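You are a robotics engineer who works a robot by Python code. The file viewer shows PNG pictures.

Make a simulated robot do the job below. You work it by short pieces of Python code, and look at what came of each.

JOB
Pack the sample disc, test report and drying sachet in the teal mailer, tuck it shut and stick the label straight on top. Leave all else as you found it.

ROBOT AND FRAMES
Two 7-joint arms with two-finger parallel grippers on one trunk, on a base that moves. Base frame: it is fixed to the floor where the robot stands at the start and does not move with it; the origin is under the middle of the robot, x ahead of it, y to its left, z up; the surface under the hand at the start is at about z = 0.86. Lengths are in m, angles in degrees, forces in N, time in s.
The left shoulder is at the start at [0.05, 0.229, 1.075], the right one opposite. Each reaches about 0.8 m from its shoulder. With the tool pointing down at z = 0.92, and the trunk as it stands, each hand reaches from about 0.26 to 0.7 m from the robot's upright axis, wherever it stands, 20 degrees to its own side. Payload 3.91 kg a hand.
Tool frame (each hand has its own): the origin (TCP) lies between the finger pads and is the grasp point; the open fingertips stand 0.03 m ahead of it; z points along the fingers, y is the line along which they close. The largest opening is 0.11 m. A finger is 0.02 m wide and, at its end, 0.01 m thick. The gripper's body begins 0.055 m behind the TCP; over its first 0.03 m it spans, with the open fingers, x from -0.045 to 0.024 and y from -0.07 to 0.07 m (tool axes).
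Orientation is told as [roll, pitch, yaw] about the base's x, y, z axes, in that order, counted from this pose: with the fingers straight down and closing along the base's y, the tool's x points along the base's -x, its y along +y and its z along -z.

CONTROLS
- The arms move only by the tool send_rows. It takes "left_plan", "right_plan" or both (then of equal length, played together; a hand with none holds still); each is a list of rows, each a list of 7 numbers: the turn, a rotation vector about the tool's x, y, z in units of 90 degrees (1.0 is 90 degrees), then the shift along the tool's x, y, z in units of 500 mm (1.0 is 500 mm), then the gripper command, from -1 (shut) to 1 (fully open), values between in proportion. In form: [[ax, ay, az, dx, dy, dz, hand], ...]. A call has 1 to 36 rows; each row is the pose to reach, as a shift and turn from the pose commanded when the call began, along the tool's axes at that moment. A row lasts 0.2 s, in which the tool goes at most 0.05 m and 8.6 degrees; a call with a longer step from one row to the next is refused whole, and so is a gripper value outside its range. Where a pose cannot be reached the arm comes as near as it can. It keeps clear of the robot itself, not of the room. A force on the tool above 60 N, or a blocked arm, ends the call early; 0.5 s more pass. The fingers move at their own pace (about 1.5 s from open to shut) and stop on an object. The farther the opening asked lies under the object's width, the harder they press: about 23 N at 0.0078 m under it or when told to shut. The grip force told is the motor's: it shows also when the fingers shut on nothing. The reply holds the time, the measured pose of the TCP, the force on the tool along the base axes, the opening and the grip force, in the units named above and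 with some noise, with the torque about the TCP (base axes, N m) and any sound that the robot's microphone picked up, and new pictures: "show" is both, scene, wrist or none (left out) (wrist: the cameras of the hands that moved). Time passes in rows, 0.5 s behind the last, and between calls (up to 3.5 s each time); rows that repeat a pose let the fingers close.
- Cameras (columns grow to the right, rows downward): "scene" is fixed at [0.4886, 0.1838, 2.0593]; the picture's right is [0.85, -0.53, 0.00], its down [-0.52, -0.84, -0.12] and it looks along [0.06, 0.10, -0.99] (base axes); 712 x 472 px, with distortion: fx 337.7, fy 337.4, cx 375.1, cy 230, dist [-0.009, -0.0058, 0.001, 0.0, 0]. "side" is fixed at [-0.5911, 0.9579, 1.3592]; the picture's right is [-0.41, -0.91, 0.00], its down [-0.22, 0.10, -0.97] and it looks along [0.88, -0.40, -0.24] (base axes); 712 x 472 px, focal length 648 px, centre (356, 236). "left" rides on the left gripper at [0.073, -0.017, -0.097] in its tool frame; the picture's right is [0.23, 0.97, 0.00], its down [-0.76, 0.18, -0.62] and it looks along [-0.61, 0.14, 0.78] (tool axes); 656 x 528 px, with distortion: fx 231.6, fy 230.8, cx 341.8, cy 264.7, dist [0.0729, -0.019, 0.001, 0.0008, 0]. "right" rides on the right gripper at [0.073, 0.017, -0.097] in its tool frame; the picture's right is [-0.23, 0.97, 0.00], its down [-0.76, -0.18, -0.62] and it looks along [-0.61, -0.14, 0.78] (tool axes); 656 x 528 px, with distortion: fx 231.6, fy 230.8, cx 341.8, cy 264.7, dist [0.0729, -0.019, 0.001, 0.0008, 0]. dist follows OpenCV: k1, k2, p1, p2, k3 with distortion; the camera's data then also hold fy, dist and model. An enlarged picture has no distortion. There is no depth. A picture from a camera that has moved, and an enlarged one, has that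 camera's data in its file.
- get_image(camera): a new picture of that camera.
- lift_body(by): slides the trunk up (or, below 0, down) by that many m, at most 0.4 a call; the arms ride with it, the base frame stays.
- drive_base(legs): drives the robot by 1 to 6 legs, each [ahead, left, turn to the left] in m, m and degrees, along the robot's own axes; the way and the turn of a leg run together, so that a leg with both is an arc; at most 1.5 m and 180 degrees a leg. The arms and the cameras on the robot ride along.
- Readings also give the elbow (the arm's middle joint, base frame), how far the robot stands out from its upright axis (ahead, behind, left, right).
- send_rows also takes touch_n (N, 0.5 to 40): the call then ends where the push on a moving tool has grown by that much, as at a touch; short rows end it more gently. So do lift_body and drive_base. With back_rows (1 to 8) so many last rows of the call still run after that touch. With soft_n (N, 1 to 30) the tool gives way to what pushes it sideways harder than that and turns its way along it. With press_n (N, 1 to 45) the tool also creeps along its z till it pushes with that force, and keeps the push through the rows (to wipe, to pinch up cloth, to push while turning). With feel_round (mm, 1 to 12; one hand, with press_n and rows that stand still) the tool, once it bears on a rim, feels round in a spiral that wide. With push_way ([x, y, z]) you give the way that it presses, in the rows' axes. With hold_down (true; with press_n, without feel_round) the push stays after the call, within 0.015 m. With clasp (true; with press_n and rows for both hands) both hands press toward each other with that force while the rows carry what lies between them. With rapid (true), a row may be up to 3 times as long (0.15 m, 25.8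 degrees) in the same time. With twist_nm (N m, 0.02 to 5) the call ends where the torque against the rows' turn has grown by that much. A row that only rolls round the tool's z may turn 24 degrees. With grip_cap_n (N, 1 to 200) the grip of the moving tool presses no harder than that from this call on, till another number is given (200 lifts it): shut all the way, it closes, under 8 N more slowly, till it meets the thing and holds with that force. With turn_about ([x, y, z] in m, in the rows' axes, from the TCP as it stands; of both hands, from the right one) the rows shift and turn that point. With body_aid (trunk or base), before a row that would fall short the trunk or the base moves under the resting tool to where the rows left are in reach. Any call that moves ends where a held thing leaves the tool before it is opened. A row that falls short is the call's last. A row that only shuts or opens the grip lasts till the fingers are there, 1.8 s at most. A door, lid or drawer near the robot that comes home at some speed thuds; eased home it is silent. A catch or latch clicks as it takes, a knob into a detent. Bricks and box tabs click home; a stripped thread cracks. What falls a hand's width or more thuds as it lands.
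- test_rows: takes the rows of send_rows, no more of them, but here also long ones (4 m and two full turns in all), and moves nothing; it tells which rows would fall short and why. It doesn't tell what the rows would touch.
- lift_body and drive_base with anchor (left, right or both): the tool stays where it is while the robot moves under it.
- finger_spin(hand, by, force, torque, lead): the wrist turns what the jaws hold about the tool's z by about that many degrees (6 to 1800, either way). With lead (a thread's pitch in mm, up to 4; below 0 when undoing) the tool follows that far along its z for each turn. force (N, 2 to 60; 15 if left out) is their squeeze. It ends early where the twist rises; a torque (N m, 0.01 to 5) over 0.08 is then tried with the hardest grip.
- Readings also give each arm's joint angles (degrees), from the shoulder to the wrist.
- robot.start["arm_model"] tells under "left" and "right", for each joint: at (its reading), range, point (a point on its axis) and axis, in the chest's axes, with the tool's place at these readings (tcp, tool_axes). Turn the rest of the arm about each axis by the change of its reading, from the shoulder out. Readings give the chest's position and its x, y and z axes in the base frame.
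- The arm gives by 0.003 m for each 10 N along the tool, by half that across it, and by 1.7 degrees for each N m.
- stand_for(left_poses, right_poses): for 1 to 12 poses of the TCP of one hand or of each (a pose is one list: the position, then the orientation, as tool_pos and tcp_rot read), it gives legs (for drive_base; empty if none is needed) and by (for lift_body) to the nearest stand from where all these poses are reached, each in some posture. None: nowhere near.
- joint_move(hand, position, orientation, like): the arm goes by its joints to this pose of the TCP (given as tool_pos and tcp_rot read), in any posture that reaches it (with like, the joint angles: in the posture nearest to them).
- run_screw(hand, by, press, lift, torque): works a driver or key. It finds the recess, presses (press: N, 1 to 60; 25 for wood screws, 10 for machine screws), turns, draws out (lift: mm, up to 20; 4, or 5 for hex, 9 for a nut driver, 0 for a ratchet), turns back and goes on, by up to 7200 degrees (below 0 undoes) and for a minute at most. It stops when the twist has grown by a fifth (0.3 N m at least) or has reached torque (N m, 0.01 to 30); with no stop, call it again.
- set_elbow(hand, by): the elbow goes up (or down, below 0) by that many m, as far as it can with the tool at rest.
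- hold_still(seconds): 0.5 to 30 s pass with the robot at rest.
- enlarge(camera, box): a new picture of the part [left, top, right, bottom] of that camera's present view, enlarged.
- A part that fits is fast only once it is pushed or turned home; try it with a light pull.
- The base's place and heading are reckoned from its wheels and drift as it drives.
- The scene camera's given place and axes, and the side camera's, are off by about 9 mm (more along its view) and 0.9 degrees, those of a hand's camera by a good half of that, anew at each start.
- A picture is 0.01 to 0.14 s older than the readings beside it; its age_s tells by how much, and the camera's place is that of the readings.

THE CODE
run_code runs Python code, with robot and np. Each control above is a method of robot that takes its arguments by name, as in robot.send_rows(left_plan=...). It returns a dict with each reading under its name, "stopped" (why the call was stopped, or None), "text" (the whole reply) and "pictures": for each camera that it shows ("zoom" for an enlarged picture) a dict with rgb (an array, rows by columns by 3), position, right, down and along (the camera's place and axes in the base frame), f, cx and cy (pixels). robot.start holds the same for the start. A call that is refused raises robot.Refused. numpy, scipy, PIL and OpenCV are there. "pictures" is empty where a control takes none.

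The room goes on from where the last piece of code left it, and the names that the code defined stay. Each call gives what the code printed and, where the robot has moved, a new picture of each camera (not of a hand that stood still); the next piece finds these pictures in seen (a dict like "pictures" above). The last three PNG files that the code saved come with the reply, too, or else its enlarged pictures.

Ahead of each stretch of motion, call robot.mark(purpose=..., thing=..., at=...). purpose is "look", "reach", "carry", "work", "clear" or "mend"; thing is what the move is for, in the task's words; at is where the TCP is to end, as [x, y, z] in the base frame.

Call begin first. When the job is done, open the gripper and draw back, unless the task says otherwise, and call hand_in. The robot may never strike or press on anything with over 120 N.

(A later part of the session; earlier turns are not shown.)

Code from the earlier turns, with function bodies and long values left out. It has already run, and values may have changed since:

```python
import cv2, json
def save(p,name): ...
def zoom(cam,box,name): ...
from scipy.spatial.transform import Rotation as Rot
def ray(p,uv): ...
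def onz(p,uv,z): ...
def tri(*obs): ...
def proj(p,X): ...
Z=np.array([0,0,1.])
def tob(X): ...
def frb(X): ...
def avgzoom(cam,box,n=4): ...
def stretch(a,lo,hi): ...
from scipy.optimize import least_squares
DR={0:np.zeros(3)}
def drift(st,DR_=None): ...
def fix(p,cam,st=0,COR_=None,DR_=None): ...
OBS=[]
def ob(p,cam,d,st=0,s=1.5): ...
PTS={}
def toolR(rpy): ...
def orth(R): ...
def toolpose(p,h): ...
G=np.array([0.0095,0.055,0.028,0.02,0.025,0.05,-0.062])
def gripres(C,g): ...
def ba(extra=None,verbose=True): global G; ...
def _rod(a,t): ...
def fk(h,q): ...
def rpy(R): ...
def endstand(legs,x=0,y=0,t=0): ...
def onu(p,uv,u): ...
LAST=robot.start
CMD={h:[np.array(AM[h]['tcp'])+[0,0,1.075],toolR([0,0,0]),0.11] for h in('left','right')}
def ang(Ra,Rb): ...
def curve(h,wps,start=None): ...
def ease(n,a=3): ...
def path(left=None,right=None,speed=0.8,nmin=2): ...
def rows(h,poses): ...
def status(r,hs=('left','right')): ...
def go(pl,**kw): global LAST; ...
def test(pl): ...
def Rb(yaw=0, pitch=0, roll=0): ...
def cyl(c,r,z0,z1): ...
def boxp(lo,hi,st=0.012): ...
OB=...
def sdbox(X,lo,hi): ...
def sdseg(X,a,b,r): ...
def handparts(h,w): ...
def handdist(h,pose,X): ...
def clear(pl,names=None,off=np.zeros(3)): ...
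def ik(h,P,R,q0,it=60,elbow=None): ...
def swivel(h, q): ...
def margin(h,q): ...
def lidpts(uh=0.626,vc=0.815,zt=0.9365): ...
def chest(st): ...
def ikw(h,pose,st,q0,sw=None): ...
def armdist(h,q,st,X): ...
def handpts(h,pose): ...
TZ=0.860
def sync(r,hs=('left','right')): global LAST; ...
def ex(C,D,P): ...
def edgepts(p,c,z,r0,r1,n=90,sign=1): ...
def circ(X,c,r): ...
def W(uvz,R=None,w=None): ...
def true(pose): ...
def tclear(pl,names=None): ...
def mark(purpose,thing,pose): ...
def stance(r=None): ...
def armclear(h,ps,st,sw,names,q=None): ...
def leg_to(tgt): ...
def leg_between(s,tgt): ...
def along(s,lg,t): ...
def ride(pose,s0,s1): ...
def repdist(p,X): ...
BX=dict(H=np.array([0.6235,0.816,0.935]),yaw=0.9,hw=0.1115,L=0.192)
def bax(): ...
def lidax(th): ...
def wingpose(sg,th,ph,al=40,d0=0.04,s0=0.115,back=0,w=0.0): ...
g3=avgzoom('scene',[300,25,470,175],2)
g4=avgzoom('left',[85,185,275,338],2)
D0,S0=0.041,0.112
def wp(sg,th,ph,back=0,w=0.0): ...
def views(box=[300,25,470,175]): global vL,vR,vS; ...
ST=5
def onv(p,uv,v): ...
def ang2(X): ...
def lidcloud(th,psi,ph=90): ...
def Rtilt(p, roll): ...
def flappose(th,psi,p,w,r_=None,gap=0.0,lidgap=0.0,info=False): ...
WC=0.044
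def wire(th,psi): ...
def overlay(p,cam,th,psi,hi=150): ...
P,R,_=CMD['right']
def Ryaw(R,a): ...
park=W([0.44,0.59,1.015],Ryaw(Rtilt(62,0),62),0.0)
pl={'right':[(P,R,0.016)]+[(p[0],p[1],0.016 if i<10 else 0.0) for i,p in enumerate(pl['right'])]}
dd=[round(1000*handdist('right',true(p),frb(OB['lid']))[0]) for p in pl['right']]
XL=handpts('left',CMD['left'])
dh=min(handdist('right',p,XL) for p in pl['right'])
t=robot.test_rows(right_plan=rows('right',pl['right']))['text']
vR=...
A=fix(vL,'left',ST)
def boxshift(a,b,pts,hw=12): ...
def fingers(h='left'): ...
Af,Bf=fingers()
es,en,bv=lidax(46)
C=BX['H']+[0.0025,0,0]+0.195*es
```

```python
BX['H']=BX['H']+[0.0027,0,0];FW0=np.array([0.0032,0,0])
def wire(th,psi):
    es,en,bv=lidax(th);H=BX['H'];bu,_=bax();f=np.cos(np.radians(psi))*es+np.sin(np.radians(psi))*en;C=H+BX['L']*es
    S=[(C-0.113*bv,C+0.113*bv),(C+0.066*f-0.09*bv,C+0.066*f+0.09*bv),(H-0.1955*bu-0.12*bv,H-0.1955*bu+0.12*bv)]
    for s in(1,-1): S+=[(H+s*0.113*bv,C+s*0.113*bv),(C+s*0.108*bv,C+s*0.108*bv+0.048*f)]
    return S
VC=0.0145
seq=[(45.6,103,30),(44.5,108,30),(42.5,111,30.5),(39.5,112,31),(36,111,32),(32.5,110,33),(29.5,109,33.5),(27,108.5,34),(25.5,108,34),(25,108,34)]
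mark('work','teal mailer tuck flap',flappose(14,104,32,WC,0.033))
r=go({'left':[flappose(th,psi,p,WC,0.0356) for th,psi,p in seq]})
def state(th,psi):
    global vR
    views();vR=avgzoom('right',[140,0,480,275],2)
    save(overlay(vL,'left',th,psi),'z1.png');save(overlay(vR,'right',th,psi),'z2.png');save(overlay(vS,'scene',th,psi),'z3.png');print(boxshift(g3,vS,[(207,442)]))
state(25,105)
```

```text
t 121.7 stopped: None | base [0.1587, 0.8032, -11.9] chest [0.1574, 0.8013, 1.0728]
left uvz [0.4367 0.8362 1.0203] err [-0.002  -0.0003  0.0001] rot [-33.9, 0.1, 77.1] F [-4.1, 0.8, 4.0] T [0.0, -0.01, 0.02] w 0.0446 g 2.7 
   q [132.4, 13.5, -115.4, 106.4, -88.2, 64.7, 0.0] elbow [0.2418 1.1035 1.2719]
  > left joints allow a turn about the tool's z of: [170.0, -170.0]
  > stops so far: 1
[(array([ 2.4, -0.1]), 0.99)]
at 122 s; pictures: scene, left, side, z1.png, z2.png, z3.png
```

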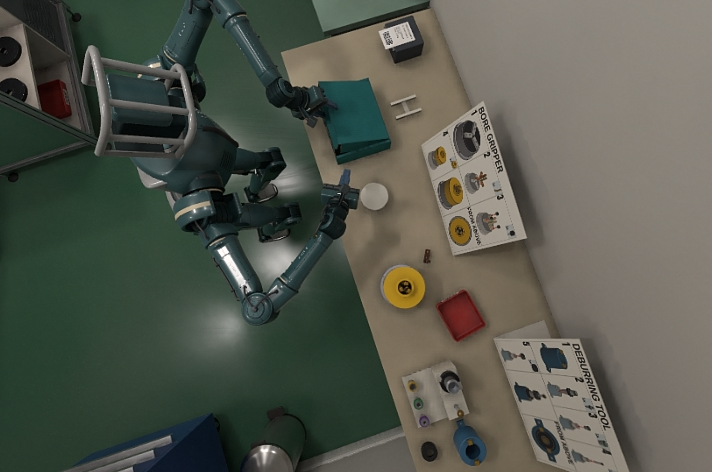

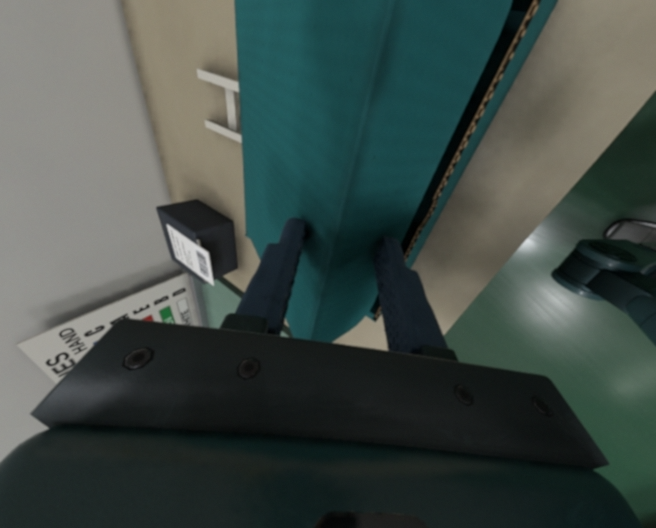

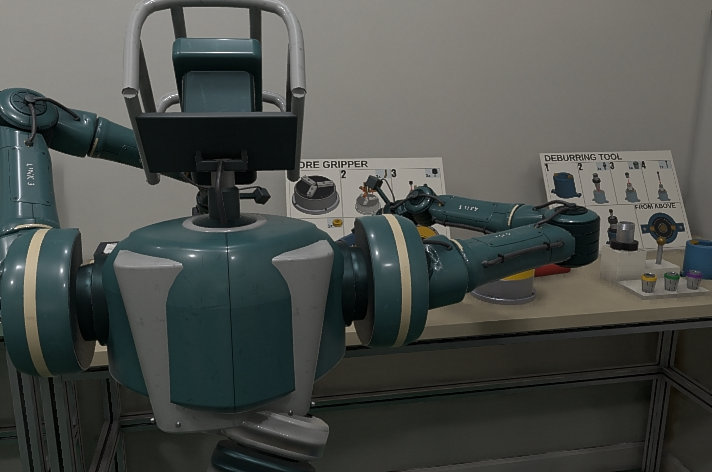

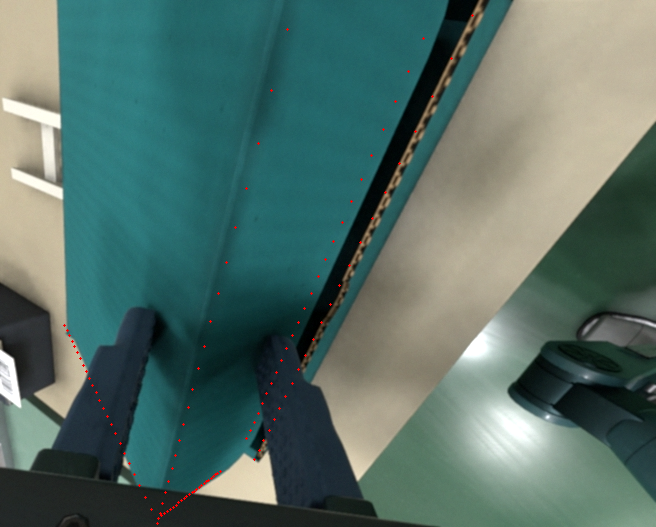

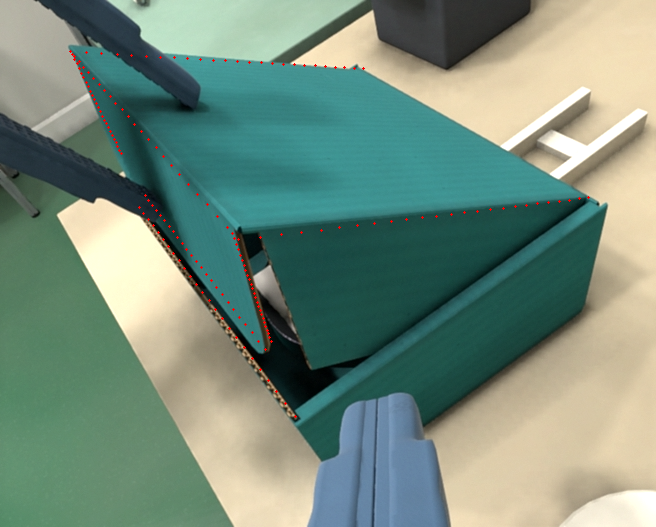

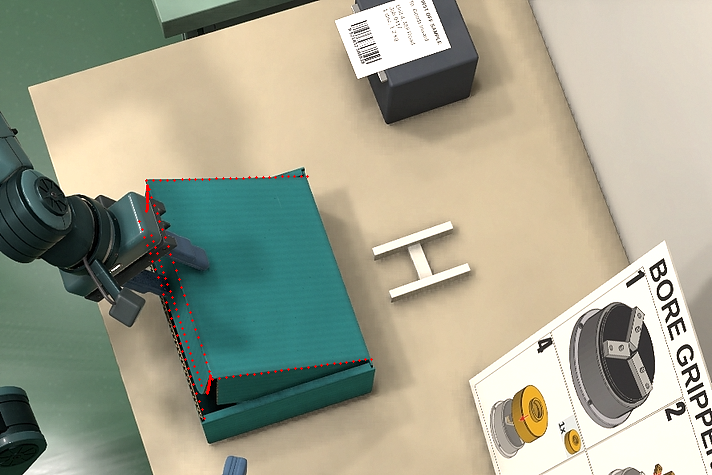

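```python
seq=[(25,111,34),(24.3,113,34.5),(22.8,113.5,35),(21,113.5,36),(19.2,113,37),(17.6,112.5,37.5),(16.5,112,38),(16,111.5,38)]
r=go({'left':[flappose(th,psi,p,WC,0.0356) for th,psi,p in seq]},touch_n=12)
state(16,106);print(fingers())
```

```text
t 123.7 stopped: None | base [0.1587, 0.8032, -11.9] chest [0.1575, 0.8013, 1.0728]
left uvz [0.4319 0.8356 0.9922] err [-0.0014 -0.001   0.001 ] rot [-37.9, 0.2, 77.4] F [-3.8, 0.4, 3.1] T [0.0, 0.02, -0.03] w 0.0448 g 3.7 
   q [131.3, 12.0, -118.5, 111.6, -97.7, 62.5, 10.3] elbow [0.2464 1.099  1.2702]
  > left joints allow a turn about the tool's z of: [180.0, -190.0]
  > stops so far: 1
[(array([2.7, 0.1]), 0.98)]
[array([0.4384, 0.8257, 0.9548]), array([0.4738, 0.8264, 0.9824])]
at 124 s; pictures: scene, left, side, z1.png, z2.png, z3.png
```

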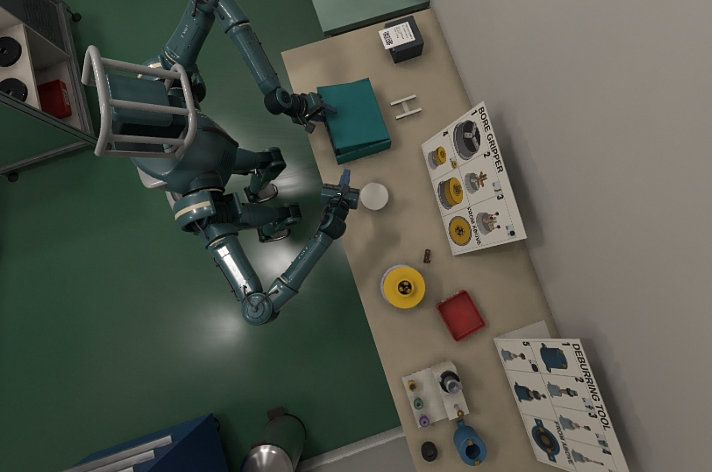

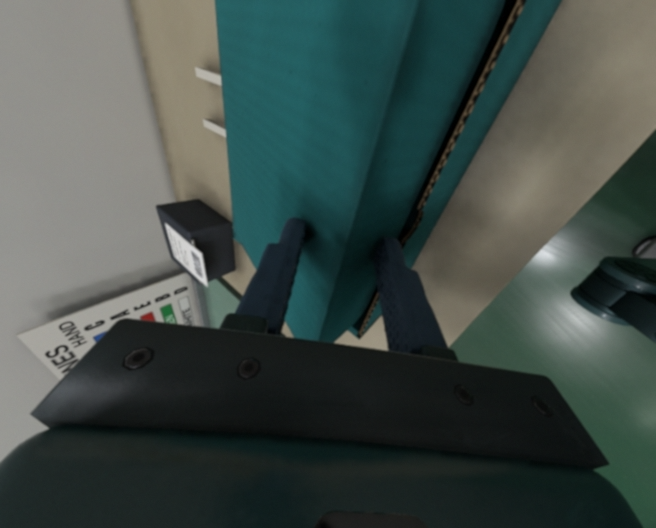

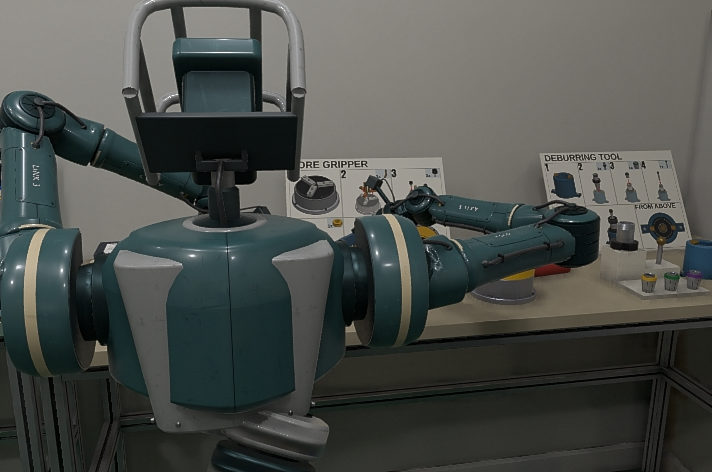

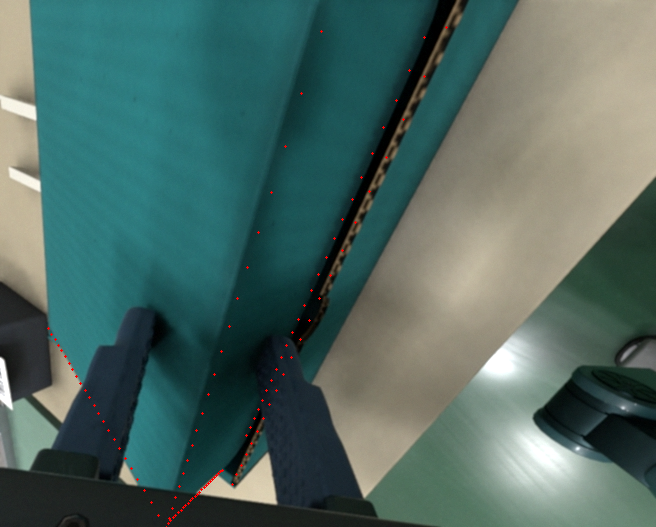

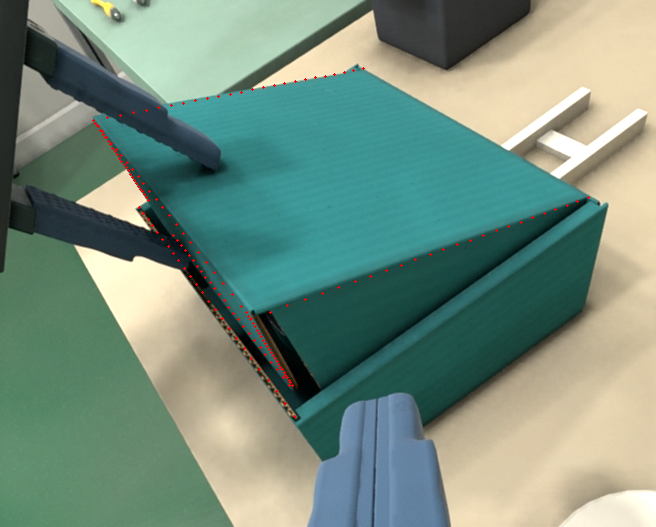

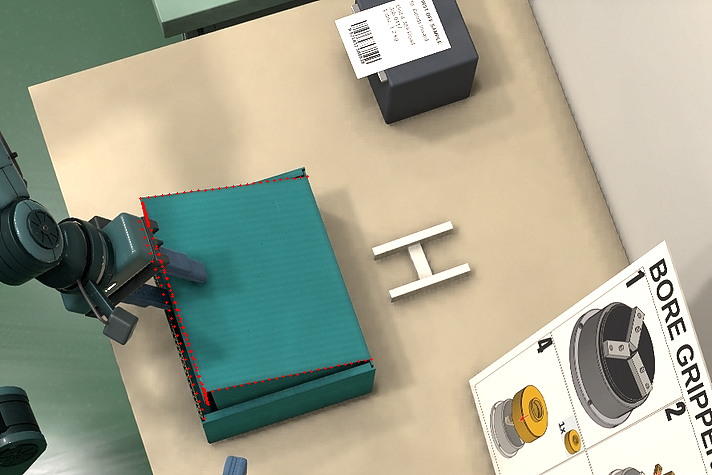

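```python
P,R,w=true(CMD['left']);Bp=max([tob(P+0.03*R[:,2]+s*w/2*R[:,1]) for s in(1,-1)],key=lambda x:x[0])
bu,bv=bax();d=Bp-BX['H'];rad=np.hypot(d@bu,d[2]);e0=np.degrees(np.arctan2(d[2],-d@bu));vv=d@bv;print(rad,e0)
def presspose(e,p):
    es,_,_=lidax(e);pp=np.radians(p);z=np.sin(pp)*bu-np.cos(pp)*Z;y=np.cos(pp)*bu+np.sin(pp)*Z
    return W(BX['H']+vv*bv+rad*es-WC/2*y-0.03*z,Rtilt(p,90),WC)
seq=[(e0-0.6,36),(e0-1.7,31),(e0-3.2,25),(e0-5.2,19),(9,14),(6.5,11),(4.5,10),(3,10)]
mark('work','teal mailer lid',presspose(0.5,10))
r=go({'left':[presspose(*s) for s in seq]})
if r['left_wrist_force'][2]<12:
    r=go({'left':[presspose(e,10) for e in(2.2,1.4,0.7,0.1,-0.4,-0.9,-1.3)]},touch_n=11)
state(0,92);print(fingers())
```

```text
0.15749738547739212 16.699994470843716
t 125.0 stopped: stopped in row 5 (left hand): the held thing left the tool; the commanded pose is now the measured one | base [0.1587, 0.8032, -11.9] chest [0.1579, 0.8008, 1.0735]
left uvz [0.4367 0.837  0.9873] err [0. 0. 0.] rot [-17.4, -0.2, 77.5] F [0.8, 0.9, 0.7] T [-0.01, -0.02, 0.03] w 0.0538 g 0.2 
   q [124.3, 13.3, -113.1, 97.2, -75.1, 69.7, -12.8] elbow [0.2664 1.1068 1.2379]
  > left joints allow a turn about the tool's z of: [160.0, -210.0]
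  > stops so far: 1
  > stopped in row 5 (left hand): the held thing left the tool; the commanded pose is now the measured one
t 127.5 stopped: None | base [0.1587, 0.8032, -11.9] chest [0.1575, 0.8009, 1.0735]
left uvz [0.4337 0.8379 0.9589] err [-0.0013  0.0013  0.0009] rot [-10.2, 0.0, 77.1] F [-1.4, -0.6, 2.6] T [-0.1, -0.04, -0.02] w 0.0437 g 0.1 
   q [119.2, 12.7, -112.9, 93.4, -71.4, 71.2, -17.1] elbow [0.277  1.1059 1.2165]
  > left joints allow a turn about the tool's z of: [150.0, -210.0]
  > stops so far: 1
[(array([2.7, 0.1]), 0.99)]
[array([0.423 , 0.8265, 0.9255]), array([0.466 , 0.827 , 0.9332])]
at 128 s; pictures: scene, left, side, z1.png, z2.png, z3.png
```

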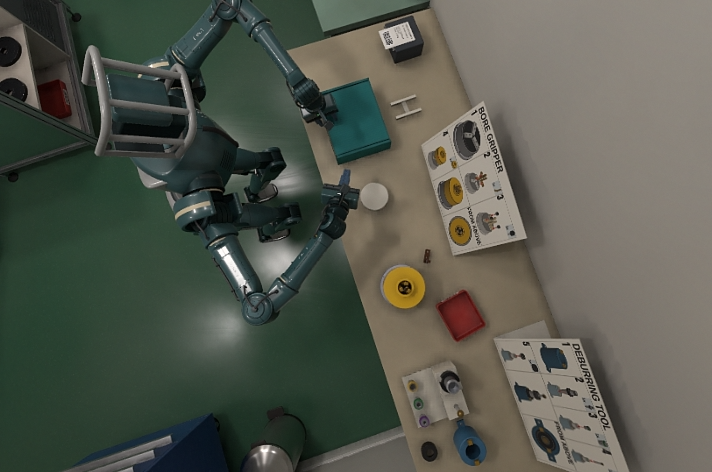

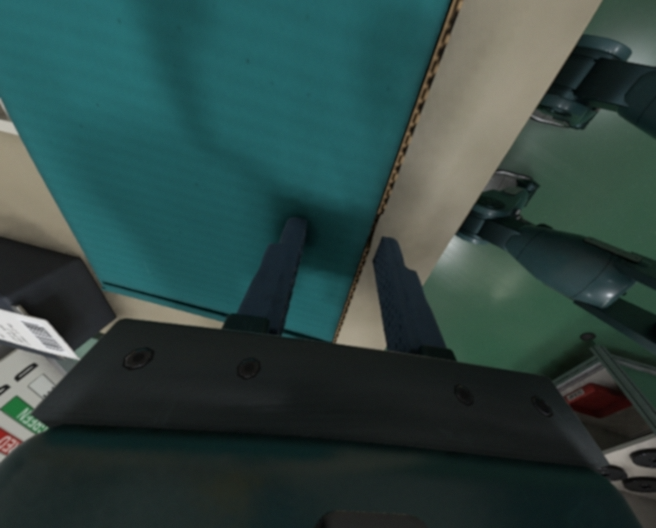

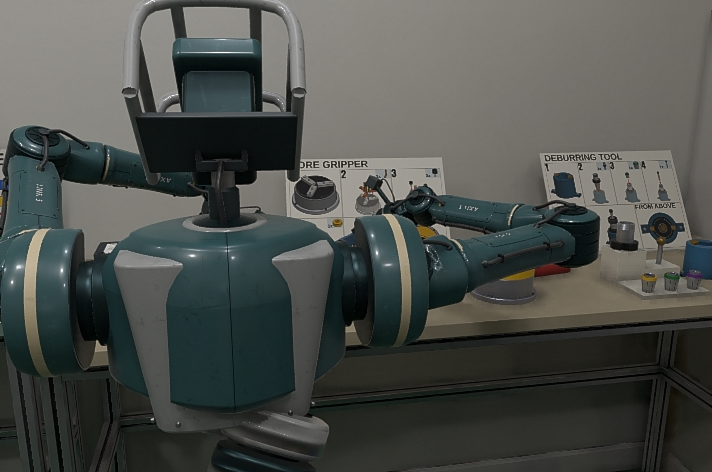

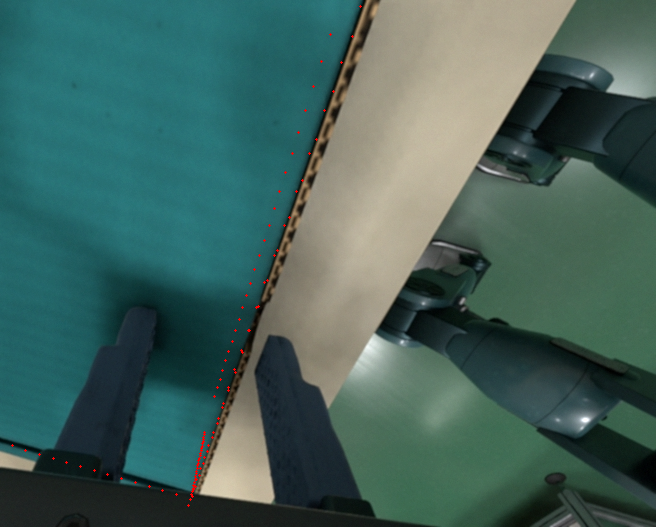

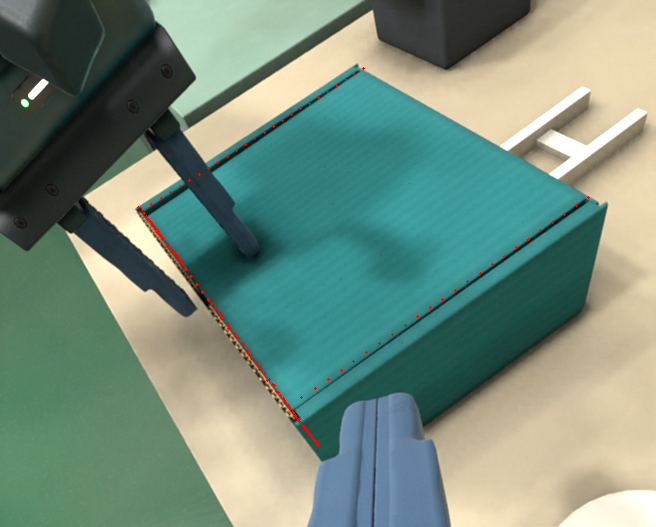

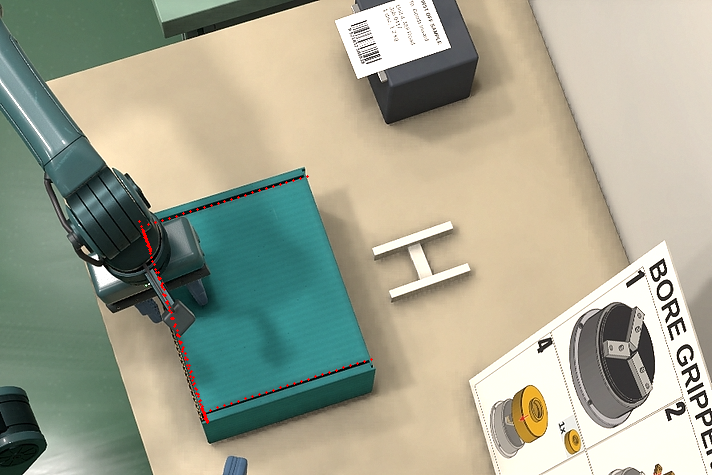

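```python
k1=avgzoom('right',[190,90,370,235],3);save(stretch(k1['f32'],0,150),'z1.png')
k2=avgzoom('scene',[305,70,425,170],3);save(stretch(k2['f32'],0,130),'z2.png')
```

```text
at 128 s; pictures: z1.png, z2.png
```

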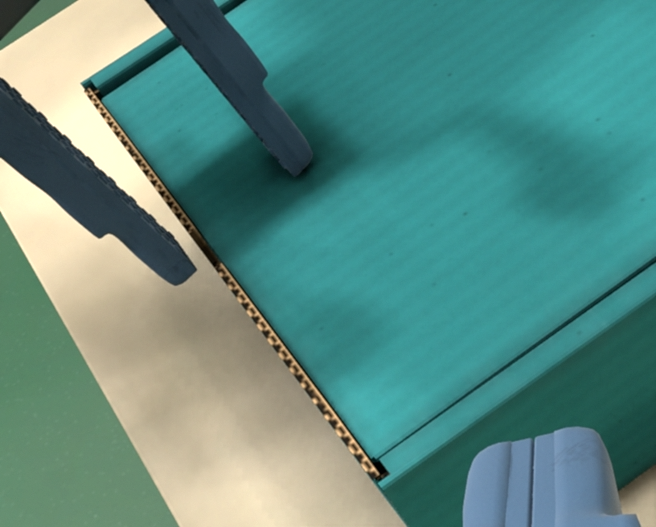

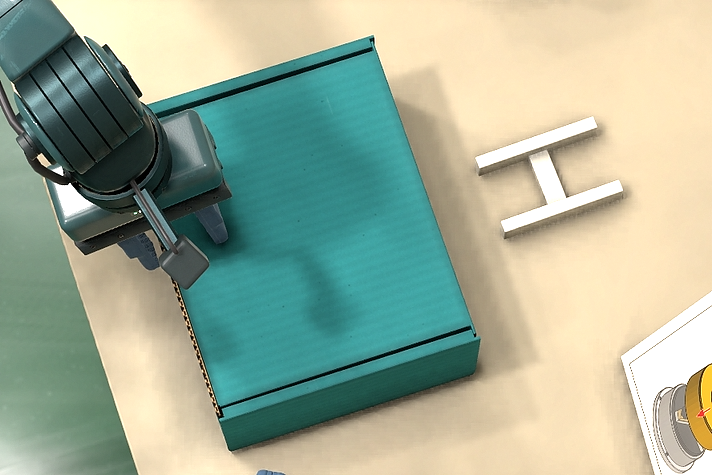

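```python
p=seen['left'];A=fix(p,'left',0);Pt,Rt=toolpose(p,'left')
for uv in[(32,413),(122,319),(608,463),(548,377)]:
    o,d=ray(A,uv);o=(o-Pt)@Rt;d=d@Rt;print('rail',o+d*(G[3]-o[0])/d[0])
A=fix(g4,'left',4)
LF=tob((PTS['labFL']+PTS['labFR'])/2);LB=tob((PTS['labBL']+PTS['labBR'])/2);lyaw=np.degrees(np.arctan2(*(LB-LF)[1::-1]));print(LF,LB,lyaw)
print('bar',tob(onz(A,(470,181),0.934)),tob(onz(A,(423,459),0.934)),'body',tob(onz(A,(445,150),0.932)),tob(onz(A,(509,180),0.86)))
def labpose(depth,p,w,dz=0,roll=90):
    R=Ryaw(Rtilt(p,roll),lyaw-BX['yaw']);e=np.array([np.cos(np.radians(lyaw)),np.sin(np.radians(lyaw)),0])
    return W(LF+depth*e+[0,0,dz]-0.03*tob(R[:,2]),R,w)
def laypose(p,h,du=0,w=0,roll=90):
    R=Rtilt(p,roll);return W(np.array([0.4855+du,0.813,0.935+h])-0.03*tob(R[:,2]),R,w)
s=stance()
for zc in(1.074,1.02,0.98):
    for nm,ps in(('pre',labpose(-0.03,84,0)),('pick',labpose(0.014,84,0)),('lay',laypose(72,0.02))):
        o=[]
        for sw in(-10,10,30,50):
            q,e=ikw('left',true(ps),(*s[:3],zc),[90,30,-100,70,-160,45,20],sw);o.append(q.round().astype(int).tolist())
        print(zc,nm,*o)
```

```text
rail [ 0.0239 -0.0529 -0.0748]
rail [ 0.0239 -0.0526 -0.057 ]
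rail [ 0.0239  0.0525 -0.0748]
rail [ 0.0239  0.0525 -0.0569]
[0.7145 1.0612 0.9343] [0.8279 1.0659 0.9355] 2.3740660312367097
bar [0.7404 1.0129 0.934 ] [0.7359 1.1115 0.934 ] body [0.7515 1.0038 0.932 ] [0.75   1.0049 0.86  ]
1.074 pre [66, 43, -76, 89, -192, 45, -1] [85, 43, -104, 89, -191, 48, 18] [101, 37, -129, 89, -189, 50, 36] [112, 27, -149, 89, -187, 52, 54]
1.074 pick [69, 37, -77, 76, -192, 38, -1] [84, 37, -102, 76, -191, 41, 19] [97, 32, -126, 76, -189, 43, 37] [107, 23, -146, 76, -186, 45, 55]
1.074 lay [77, 16, -88, 118, -175, 102, -1] [94, 14, -103, 118, -162, 98, 17] [110, 8, -117, 118, -151, 91, 32] [124, -1, -129, 118, -142, 82, 47]
1.02 pre [72, 45, -76, 92, -183, 47, -8] [92, 45, -104, 92, -183, 48, 12] [109, 38, -129, 92, -182, 48, 31] [120, 28, -150, 92, -181, 49, 51]
1.02 pick [75, 39, -77, 79, -182, 40, -8] [91, 39, -103, 79, -182, 41, 11] [105, 33, -127, 79, -181, 41, 31] [114, 24, -147, 79, -181, 41, 51]
1.02 lay [81, 15, -82, 119, -168, 105, -5] [99, 15, -97, 119, -155, 99, 12] [116, 11, -112, 119, -144, 90, 27] [131, 3, -124, 119, -135, 79, 41]
0.98 pre [77, 45, -76, 93, -176, 48, -13] [97, 45, -104, 93, -176, 47, 7] [114, 39, -130, 93, -176, 46, 27] [125, 28, -150, 93, -177, 45, 48]
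0.98 pick [79, 39, -77, 80, -175, 42, -14] [95, 39, -103, 80, -175, 41, 6] [110, 34, -127, 80, -175, 39, 26] [120, 24, -147, 80, -176, 38, 47]
0.98 lay [85, 14, -77, 119, -163, 106, -8] [103, 16, -93, 119, -150, 99, 9] [120, 13, -108, 119, -139, 89, 23] [136, 6, -121, 119, -131, 77, 35]
at 128 s; pictures: none, as the robot has not moved
```

```python
OB['lid']=np.array([[u,v,0.936] for u in np.linspace(0.428,0.628,18) for v in np.linspace(0.688,0.938,22)])
OB['disp']=np.vstack([boxp([0.748,1.003,TZ],[0.862,1.126,0.934]),boxp([0.738,1.012,0.928],[0.748,1.112,0.933],0.004)])
OB['table']=np.array([[u,v,TZ] for u in np.arange(0.354,0.9,0.015) for v in np.arange(0.6,1.19,0.015)])
def handparts(h,w):
    a=w/2;pt={'body':([-0.024,-0.056,-0.1],[0.024,0.056,-0.055]),'bump':([-0.045,-0.026,-0.1],[0,0.026,-0.06]),'flange':([-0.04,-0.04,-0.15],[0.04,0.04,-0.1])}
    for s,n in((1,'+'),(-1,'-')):
        for nm,t,z0,z1,x in(('tip',0.0095,0.003,0.03,0.01),('mid',0.015,-0.035,0.003,0.011),('root',0.02,-0.06,-0.035,0.013)):
            y=sorted([s*a,s*(a+t)]); pt[nm+n]=([-x,y[0],z0],[x,y[1],z1])
    return pt
P,R,w=CMD['left'];s=stance();c,Rc=chest(s)
for up in (W([0.455,0.87,1.04],Rtilt(28,90),0.03),):
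    pl=path(left=[(P+[0,0,0.028],R,w),up],speed=0.7);tclear(pl,['lid','box'])
    qa=armclear('left',pl['left'],s,swivel('left',LAST['left_joint angles']),['lid'])
    for tg in(labpose(-0.04,86,0.03,0.005,-90),labpose(-0.07,84,0.03,0.04,-90)):
        qb,e=ikw('left',true(tg),s,[85,43,-104,89,-11,-48,18],20);print(qb.round(),e)
        ps=[]
        for t in np.linspace(0,1,25):
            p_,r_,_,_=fk('left',qa+(qb-qa)*t);ps.append((Rc@p_+c,Rc@r_,0.03))
        print(np.array([tob(p[0]) for p in ps[::3]]).round(2).tolist());clear({'left':ps},['lid','box','disp','table'])
        print(min(handdist('left',p,handpts('right',true(CMD['right']))) for p in ps))
```

```text
left 8 rows; lid: 4mm tip+ row0; box: 4mm tip+ row0
left sw 31.028736635334656 margin 34 err 0.0 {} [ 129.   22. -111.  104.  -83.   71.  -12.]
[  94.   42. -117.   92.  -13.  -52.   29.] 3.4715296668968092e-06
[[0.46, 0.87, 1.04], [0.45, 0.83, 1.02], [0.46, 0.8, 1.01], [0.49, 0.79, 1.02], [0.52, 0.8, 1.02], [0.57, 0.83, 1.03], [0.61, 0.89, 1.01], [0.64, 0.97, 0.98], [0.64, 1.06, 0.94]]
left 25 rows; lid: 12mm body row19; box: 13mm body row19; disp: 62mm tip- row23; table: 30mm body row24
(np.float64(0.13344924509511563), 'tip+')
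[ 102.   46. -120.  102.   -5.  -54.   23.] 9.840168346398263e-06
[[0.46, 0.87, 1.04], [0.45, 0.83, 1.02], [0.45, 0.81, 1.02], [0.47, 0.79, 1.03], [0.5, 0.8, 1.04], [0.54, 0.83, 1.05], [0.58, 0.89, 1.05], [0.61, 0.97, 1.02], [0.61, 1.06, 0.98]]
left 25 rows; lid: 40mm body row20; box: 40mm body row20; table: 68mm body row24
(np.float64(0.13128123711872494), 'tip+')
at 128 s; pictures: none, as the robot has not moved
```

```python
def wristpath(h,qa,qb,Pa,Pb,st,ts,bow=0.0):
    c,Rc=chest(st);out=[];sa,sb=swivel(h,qa),swivel(h,qb);q4=np.array(qa[:4],float)
    for t in ts:
        qw=qa[4:]+(qb[4:]-qa[4:])*t;Pt=Rc.T@(Pa+(Pb-Pa)*t+Z*bow*4*t*(1-t)-c)
        f=lambda x:np.r_[fk(h,np.r_[x,qw])[0]-Pt,(swivel(h,np.r_[x,qw])-(sa+(sb-sa)*t))*0.002]
        q4=least_squares(f,q4).x;p_,r_,_,_=fk(h,np.r_[q4,qw]);out.append((tob(Rc@p_+c),Rc@r_))
    return out
P,R,w=CMD['left']
up=(P+[0,0,0.04],R,w);qa,_=ikw('left',true(up),s,LAST['left_joint angles'],swivel('left',LAST['left_joint angles']))
tg=labpose(-0.075,84,0.03,0.035,-90);qb,e=ikw('left',true(tg),s,[85,43,-104,89,-11,-48,18],20)
ts=np.cumsum([0.5]+[1]*18+[0.7,0.35]);ts=ts/ts[-1]
wpth=wristpath('left',qa,qb,true(up)[0],true(tg)[0],s,ts,0.05)
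pl={'left':[(P+[0,0,0.008],R,w),(P+[0,0,0.026],R,w)]+[W(a,b,0.03) for a,b in wpth]}
print(max(ang(a[1],b[1]) for a,b in zip(pl['left'],pl['left'][1:])))
tclear({'left':pl['left'][2:]},['lid','box','disp','table'])
test({'left':pl['left']+[labpose(-0.03,86,0.03,0,-90),labpose(0.014,88,0.03,0,-90),labpose(0.0,86,0.0,0.05,-90),W([0.5,0.9,1.0],Rtilt(80,-90),0),laypose(76,0.02,roll=-90)]})
```

```text
9.974885874819597
left 21 rows; lid: 32mm tip+ row0; box: 31mm tip+ row0; table: 62mm body row20
left hand would fall short: row 23, 24, 25, 26, 27, 28 (row 23: joint 3, 5 at its end (1 is at the shoulder); short by 0.002 m and 23.0 degrees; another posture of the arm reaches the last pose; with body_aid the robot looks for a place from which the rows are in reach)
at 128 s; pictures: scene, side
```

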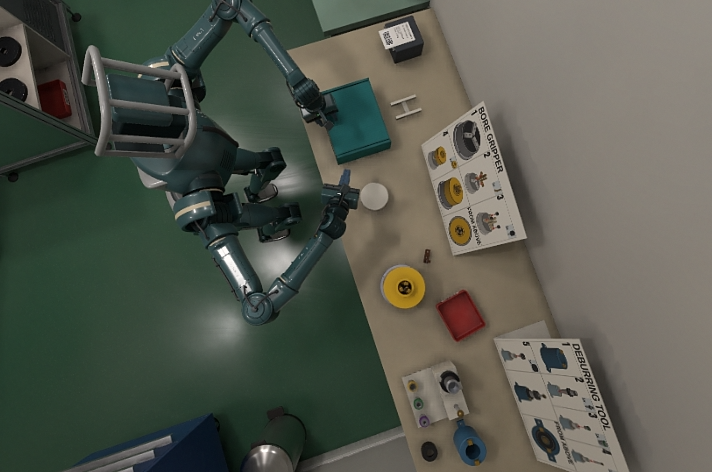

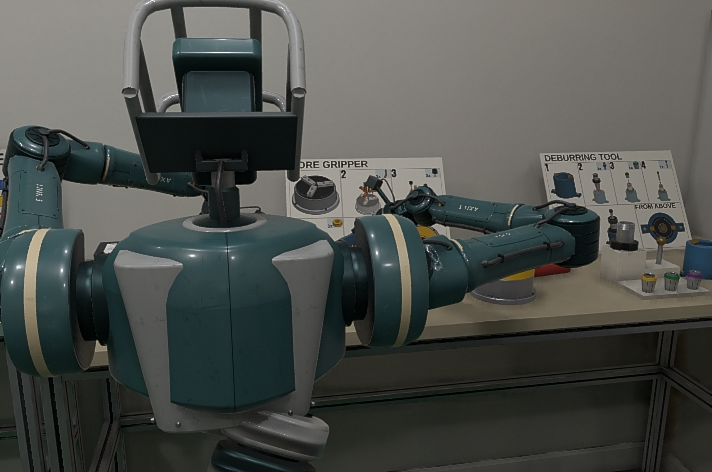

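```python
up=W([0.455,0.875,1.045],Rtilt(28,90),0.026)
pl=path(left=[(P+[0,0,0.028],R,w),up],speed=0.7)
mark('clear','teal mailer lid',up)
r=go(pl)
mark('reach','label',labpose(0.014,88,0,0,-90))
r=robot.joint_move(hand='left',position=[float(x) for x in tg[0]],orientation=[float(x) for x in rpy(tg[1])],like=[float(x) for x in qb]);sync(r,['left'])
m1=avgzoom('left',[200,100,480,325],3);save(stretch(m1['f32'],0,200),'z1.png')
k3=avgzoom('right',[190,20,470,245],3);save(stretch(k3['f32'],0,170),'z2.png')
k4=avgzoom('scene',[305,70,425,170],3);save(stretch(k4['f32'],0,150),'z3.png')
```

```text
t 129.6 stopped: None | base [0.1587, 0.8032, -11.9] chest [0.1579, 0.8008, 1.0731]
left uvz [0.4496 0.8853 1.0456] err [ 0.0004 -0.0001  0.0006] rot [-27.9, -0.1, 77.0] F [-0.2, -0.6, 0.7] T [0.01, -0.01, 0.02] w 0.027 g 0.0 
   q [131.6, 22.4, -113.0, 103.7, -81.2, 69.6, -13.7] elbow [0.2336 1.1511 1.2608]
  > left joints allow a turn about the tool's z of: [160.0, -200.0]
  > stops so far: 1
t 133.1 stopped: None | base [0.1587, 0.8032, -11.9] chest [0.1575, 0.8002, 1.0739]
left uvz [0.6051 1.0675 0.9728] err [ 0.0007 -0.      0.0013] rot [84.1, -0.2, -101.1] F [-0.3, -0.9, 0.1] T [0.01, 0.04, 0.01] w 0.027 g 0.1 
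   q [100.7, 47.1, -119.3, 102.9, -6.2, -54.8, 23.5] elbow [0.225  1.266  1.1062]
  > stops so far: 1
at 133 s; pictures: scene, left, side, z1.png, z2.png, z3.png
```

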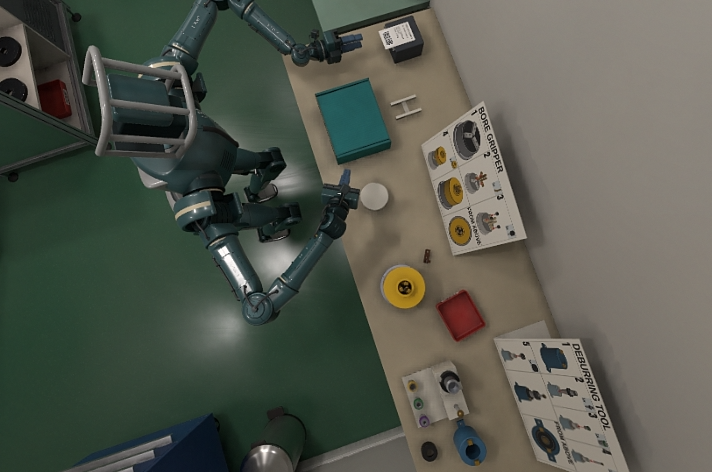

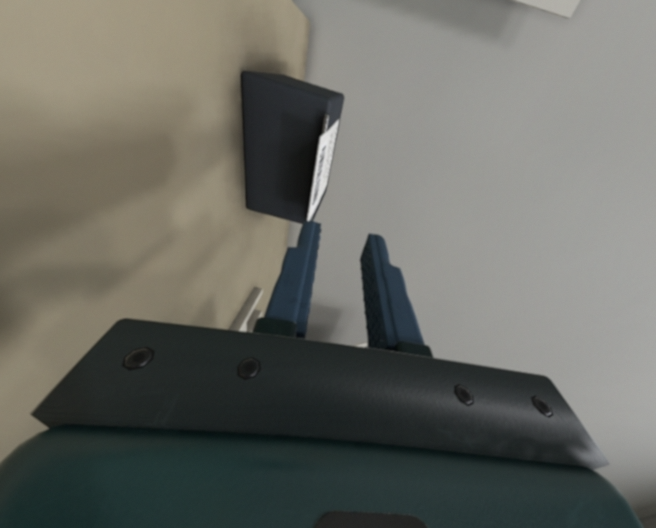

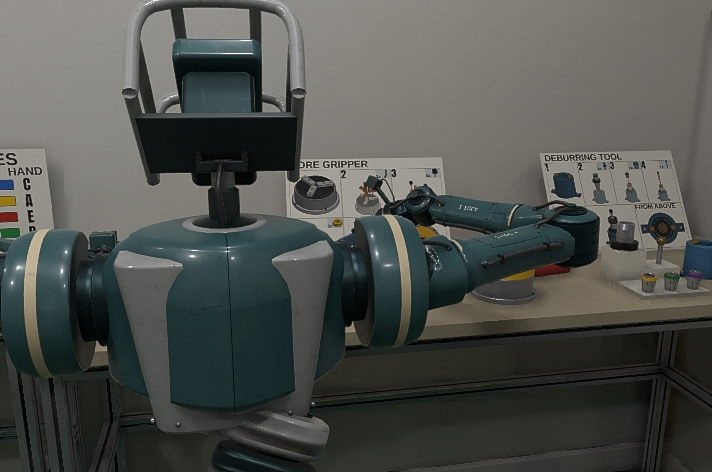

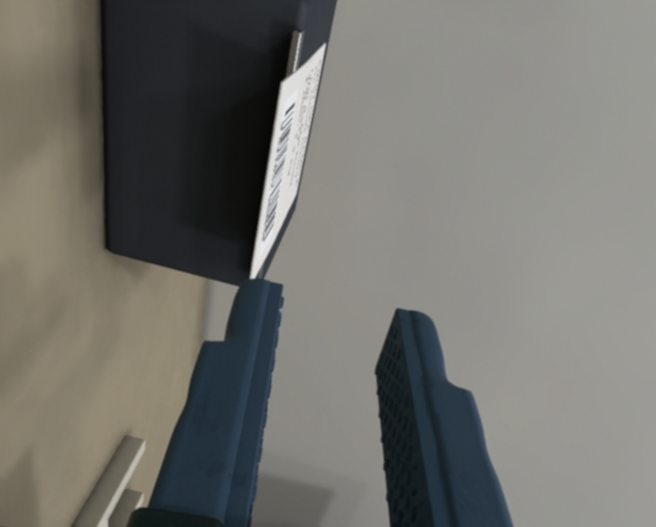

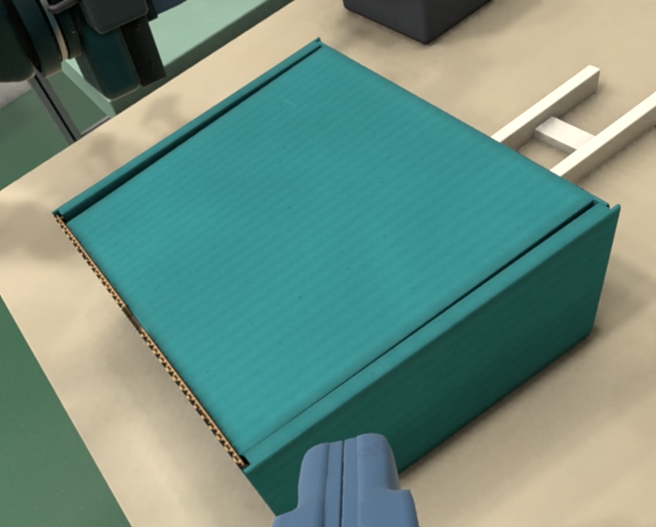

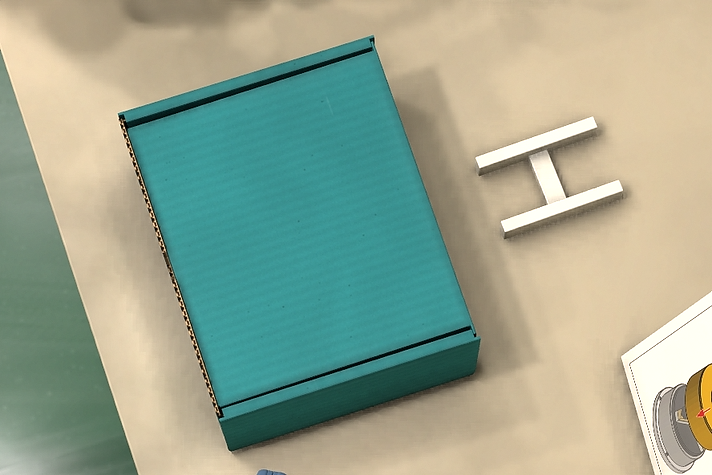

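```python
A=fix(m1,'left',ST);print(proj(A,np.array([PTS[k] for k in('labFL','labFR','labBL','labBR')])))
OBS[:]=[o for o in OBS if not(o[3]==5 and o[0] in('BLt','BRt'))]
ob(m1,'left',{'labFL':(281,83),'labFR':(249,279),'labBL':(326,43),'labBR':(296,203)},st=5)
ob(k3,'right',{'nFL':(52,212),'nFR':(245,474),'nBL':(318,38),'nBR':(620,206),'nBRb':(590,335)},st=5)
ob(k4,'scene',{'nFL':(119,113),'nFR':(221,419),'nBL':(373,36),'nBR':(480,338),'nBRb':(476,373)})
ba(ex,False);print(DR[5]);A=fix(m1,'left',ST);print(proj(A,np.array([PTS[k] for k in('labFL','labFR','labBL','labBR')])))
for k in['nFL','nFR','nBL','nBR','nBRb','labFL','labFR','labBL','labBR']: print(k,tob(PTS[k]))
LF=tob((PTS['labFL']+PTS['labFR'])/2);LB=tob((PTS['labBL']+PTS['labBR'])/2);lyaw=np.degrees(np.arctan2(*(LB-LF)[1::-1]));print(LF,LB,lyaw)
pl=path(left=[labpose(-0.025,88,0.026,0.002,-90),labpose(0.008,88.5,0.026,0,-90)],speed=0.4)
tclear(pl,['box','disp','table']);armclear('left',pl['left'],stance(),20,['table'])
r=go(pl)
m2=avgzoom('left',[230,100,450,290],3);save(stretch(m2['f32'],0,200),'z1.png')
m3=avgzoom('scene',[350,8,440,68],3);save(stretch(m3['f32'],0,200),'z2.png')
```

```text
[[283.31    79.2227]
 [249.8678 286.5393]
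 [326.9732  41.3084]
 [296.7615 194.4092]]
[ 0.0036 -0.0116  0.0027]
[[282.0799  81.8603]
 [248.8061 287.2666]
 [326.0419  43.2508]
 [296.275  196.4989]]
nFL [0.4256 0.9353 0.9354]
nFR [0.4295 0.6885 0.9334]
nBL [0.6239 0.9367 0.9372]
nBR [0.6273 0.6887 0.939 ]
nBRb [0.6292 0.6899 0.8639]
labFL [0.7125 1.0987 0.9341]
labFR [0.7161 1.0231 0.934 ]
labBL [0.826  1.1036 0.9353]
labBR [0.829  1.0275 0.9356]
[0.7143 1.0609 0.9341] [0.8275 1.0655 0.9354] 2.3432662038874565
left 8 rows; box: 65mm wrist row3; disp: 17mm tip- row7; table: 20mm body row7
left sw 20 margin 27 err 0.0 {'table': (38, 'fore', 5)} [  89.   36. -115.   77.  -18.  -45.   34.]
t 134.9 stopped: None | base [0.1587, 0.8032, -11.9] chest [0.1571, 0.8009, 1.0735]
left uvz [0.6853 1.0704 0.9363] err [-0.0014  0.0006  0.0015] rot [88.3, 0.1, -101.0] F [-0.2, -0.2, 0.7] T [-0.03, 0.02, 0.02] w 0.027 g 0.1 
   q [90.4, 35.3, -116.4, 77.0, -17.7, -45.9, 34.4] elbow [0.2691 1.2174 1.0684]
  > left joints allow a turn about the tool's z of: [230.0, -310.0]
  > stops so far: 1
at 135 s; pictures: scene, left, side, z1.png, z2.png
```

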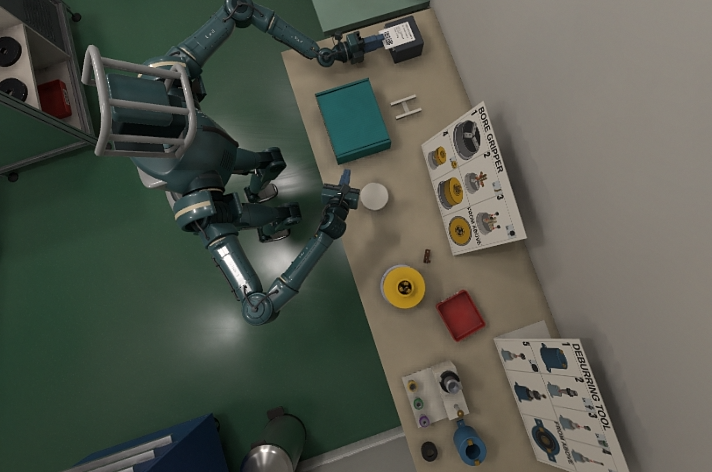

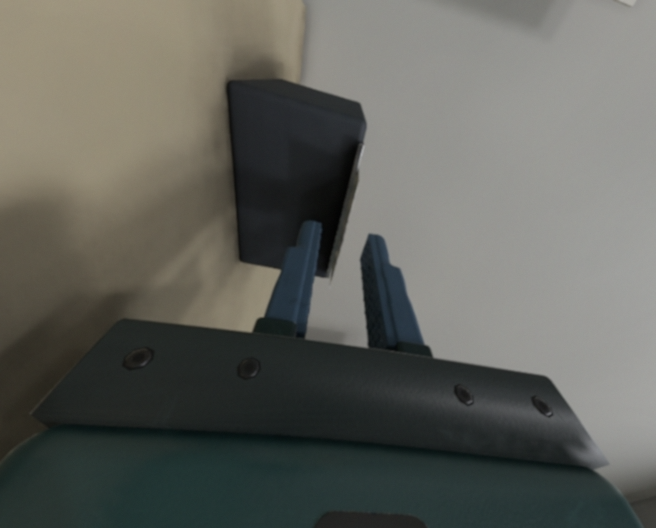

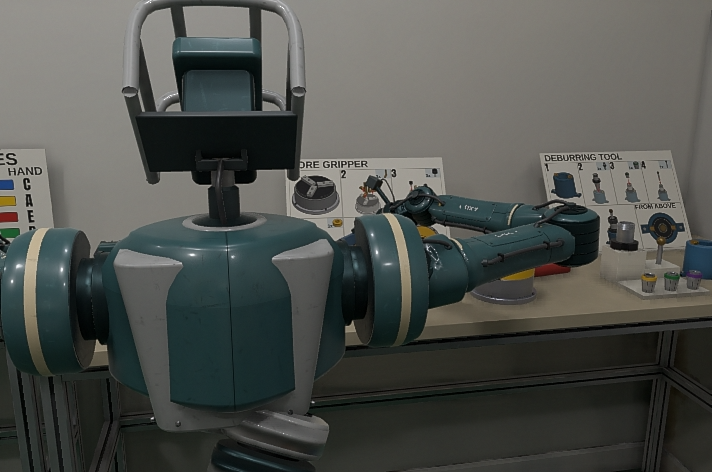

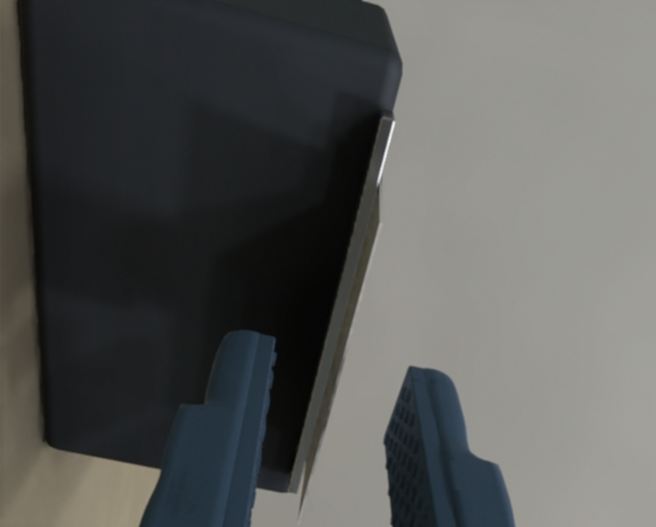

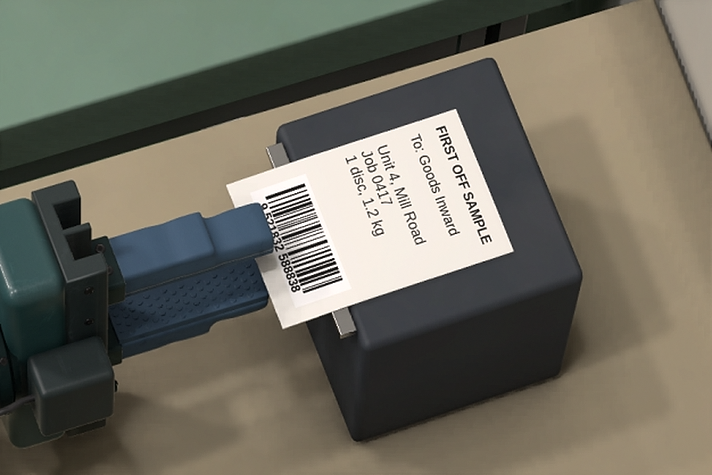

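```python
def intool(p,h,uv,ax,val):
    A=fix(p,h,0);Pt,Rt=toolpose(p,h);o,d=ray(A,uv);o=(o-Pt)@Rt;d=d@Rt;return o+d*(val-o[ax])/d[ax]
a=intool(m2,'left',(381,222),0,0.038);b=intool(m2,'left',(298,524),0,-0.038);m=(a+b)/2;print(a,b,m)
P,R,w=CMD['left'];dz=float(np.clip(m[2]-0.015,0.004,0.009));dy=float(np.clip(m[1],-0.003,0.003));print(dz,dy)
P1=P+dz*R[:,2]+dy*R[:,1]
r=go({'left':[(P+(P1-P)*0.5,R,0.018),(P1,R,0.012),(P1,R,0.0)]},grip_cap_n=200)
m2=avgzoom('left',[230,100,450,290],2);save(stretch(m2['f32'],0,200),'z1.png')
m4=avgzoom('scene',[350,8,440,68],2);save(stretch(m4['f32'],0,200),'z2.png')
```

```text
[0.038  0.0003 0.0255] [-0.038   0.0005  0.0261] [-0.      0.0004  0.0258]
0.009 0.0003781743893720574
t 136.4 stopped: None | base [0.1587, 0.8032, -11.9] chest [0.1569, 0.8009, 1.0735]
left uvz [0.695  1.0701 0.936 ] err [-0.0008 -0.0001  0.001 ] rot [88.5, 0.1, -101.2] F [1.0, 0.1, 1.7] T [-0.05, -0.13, -0.14] w 0.0 g 23.5 
   q [89.8, 34.0, -115.8, 73.9, -18.0, -44.4, 35.0] elbow [0.273  1.2103 1.0679]
  > left joints allow a turn about the tool's z of: [230.0, -310.0]
  > stops so far: 1
at 136 s; pictures: scene, left, side, z1.png, z2.png
```

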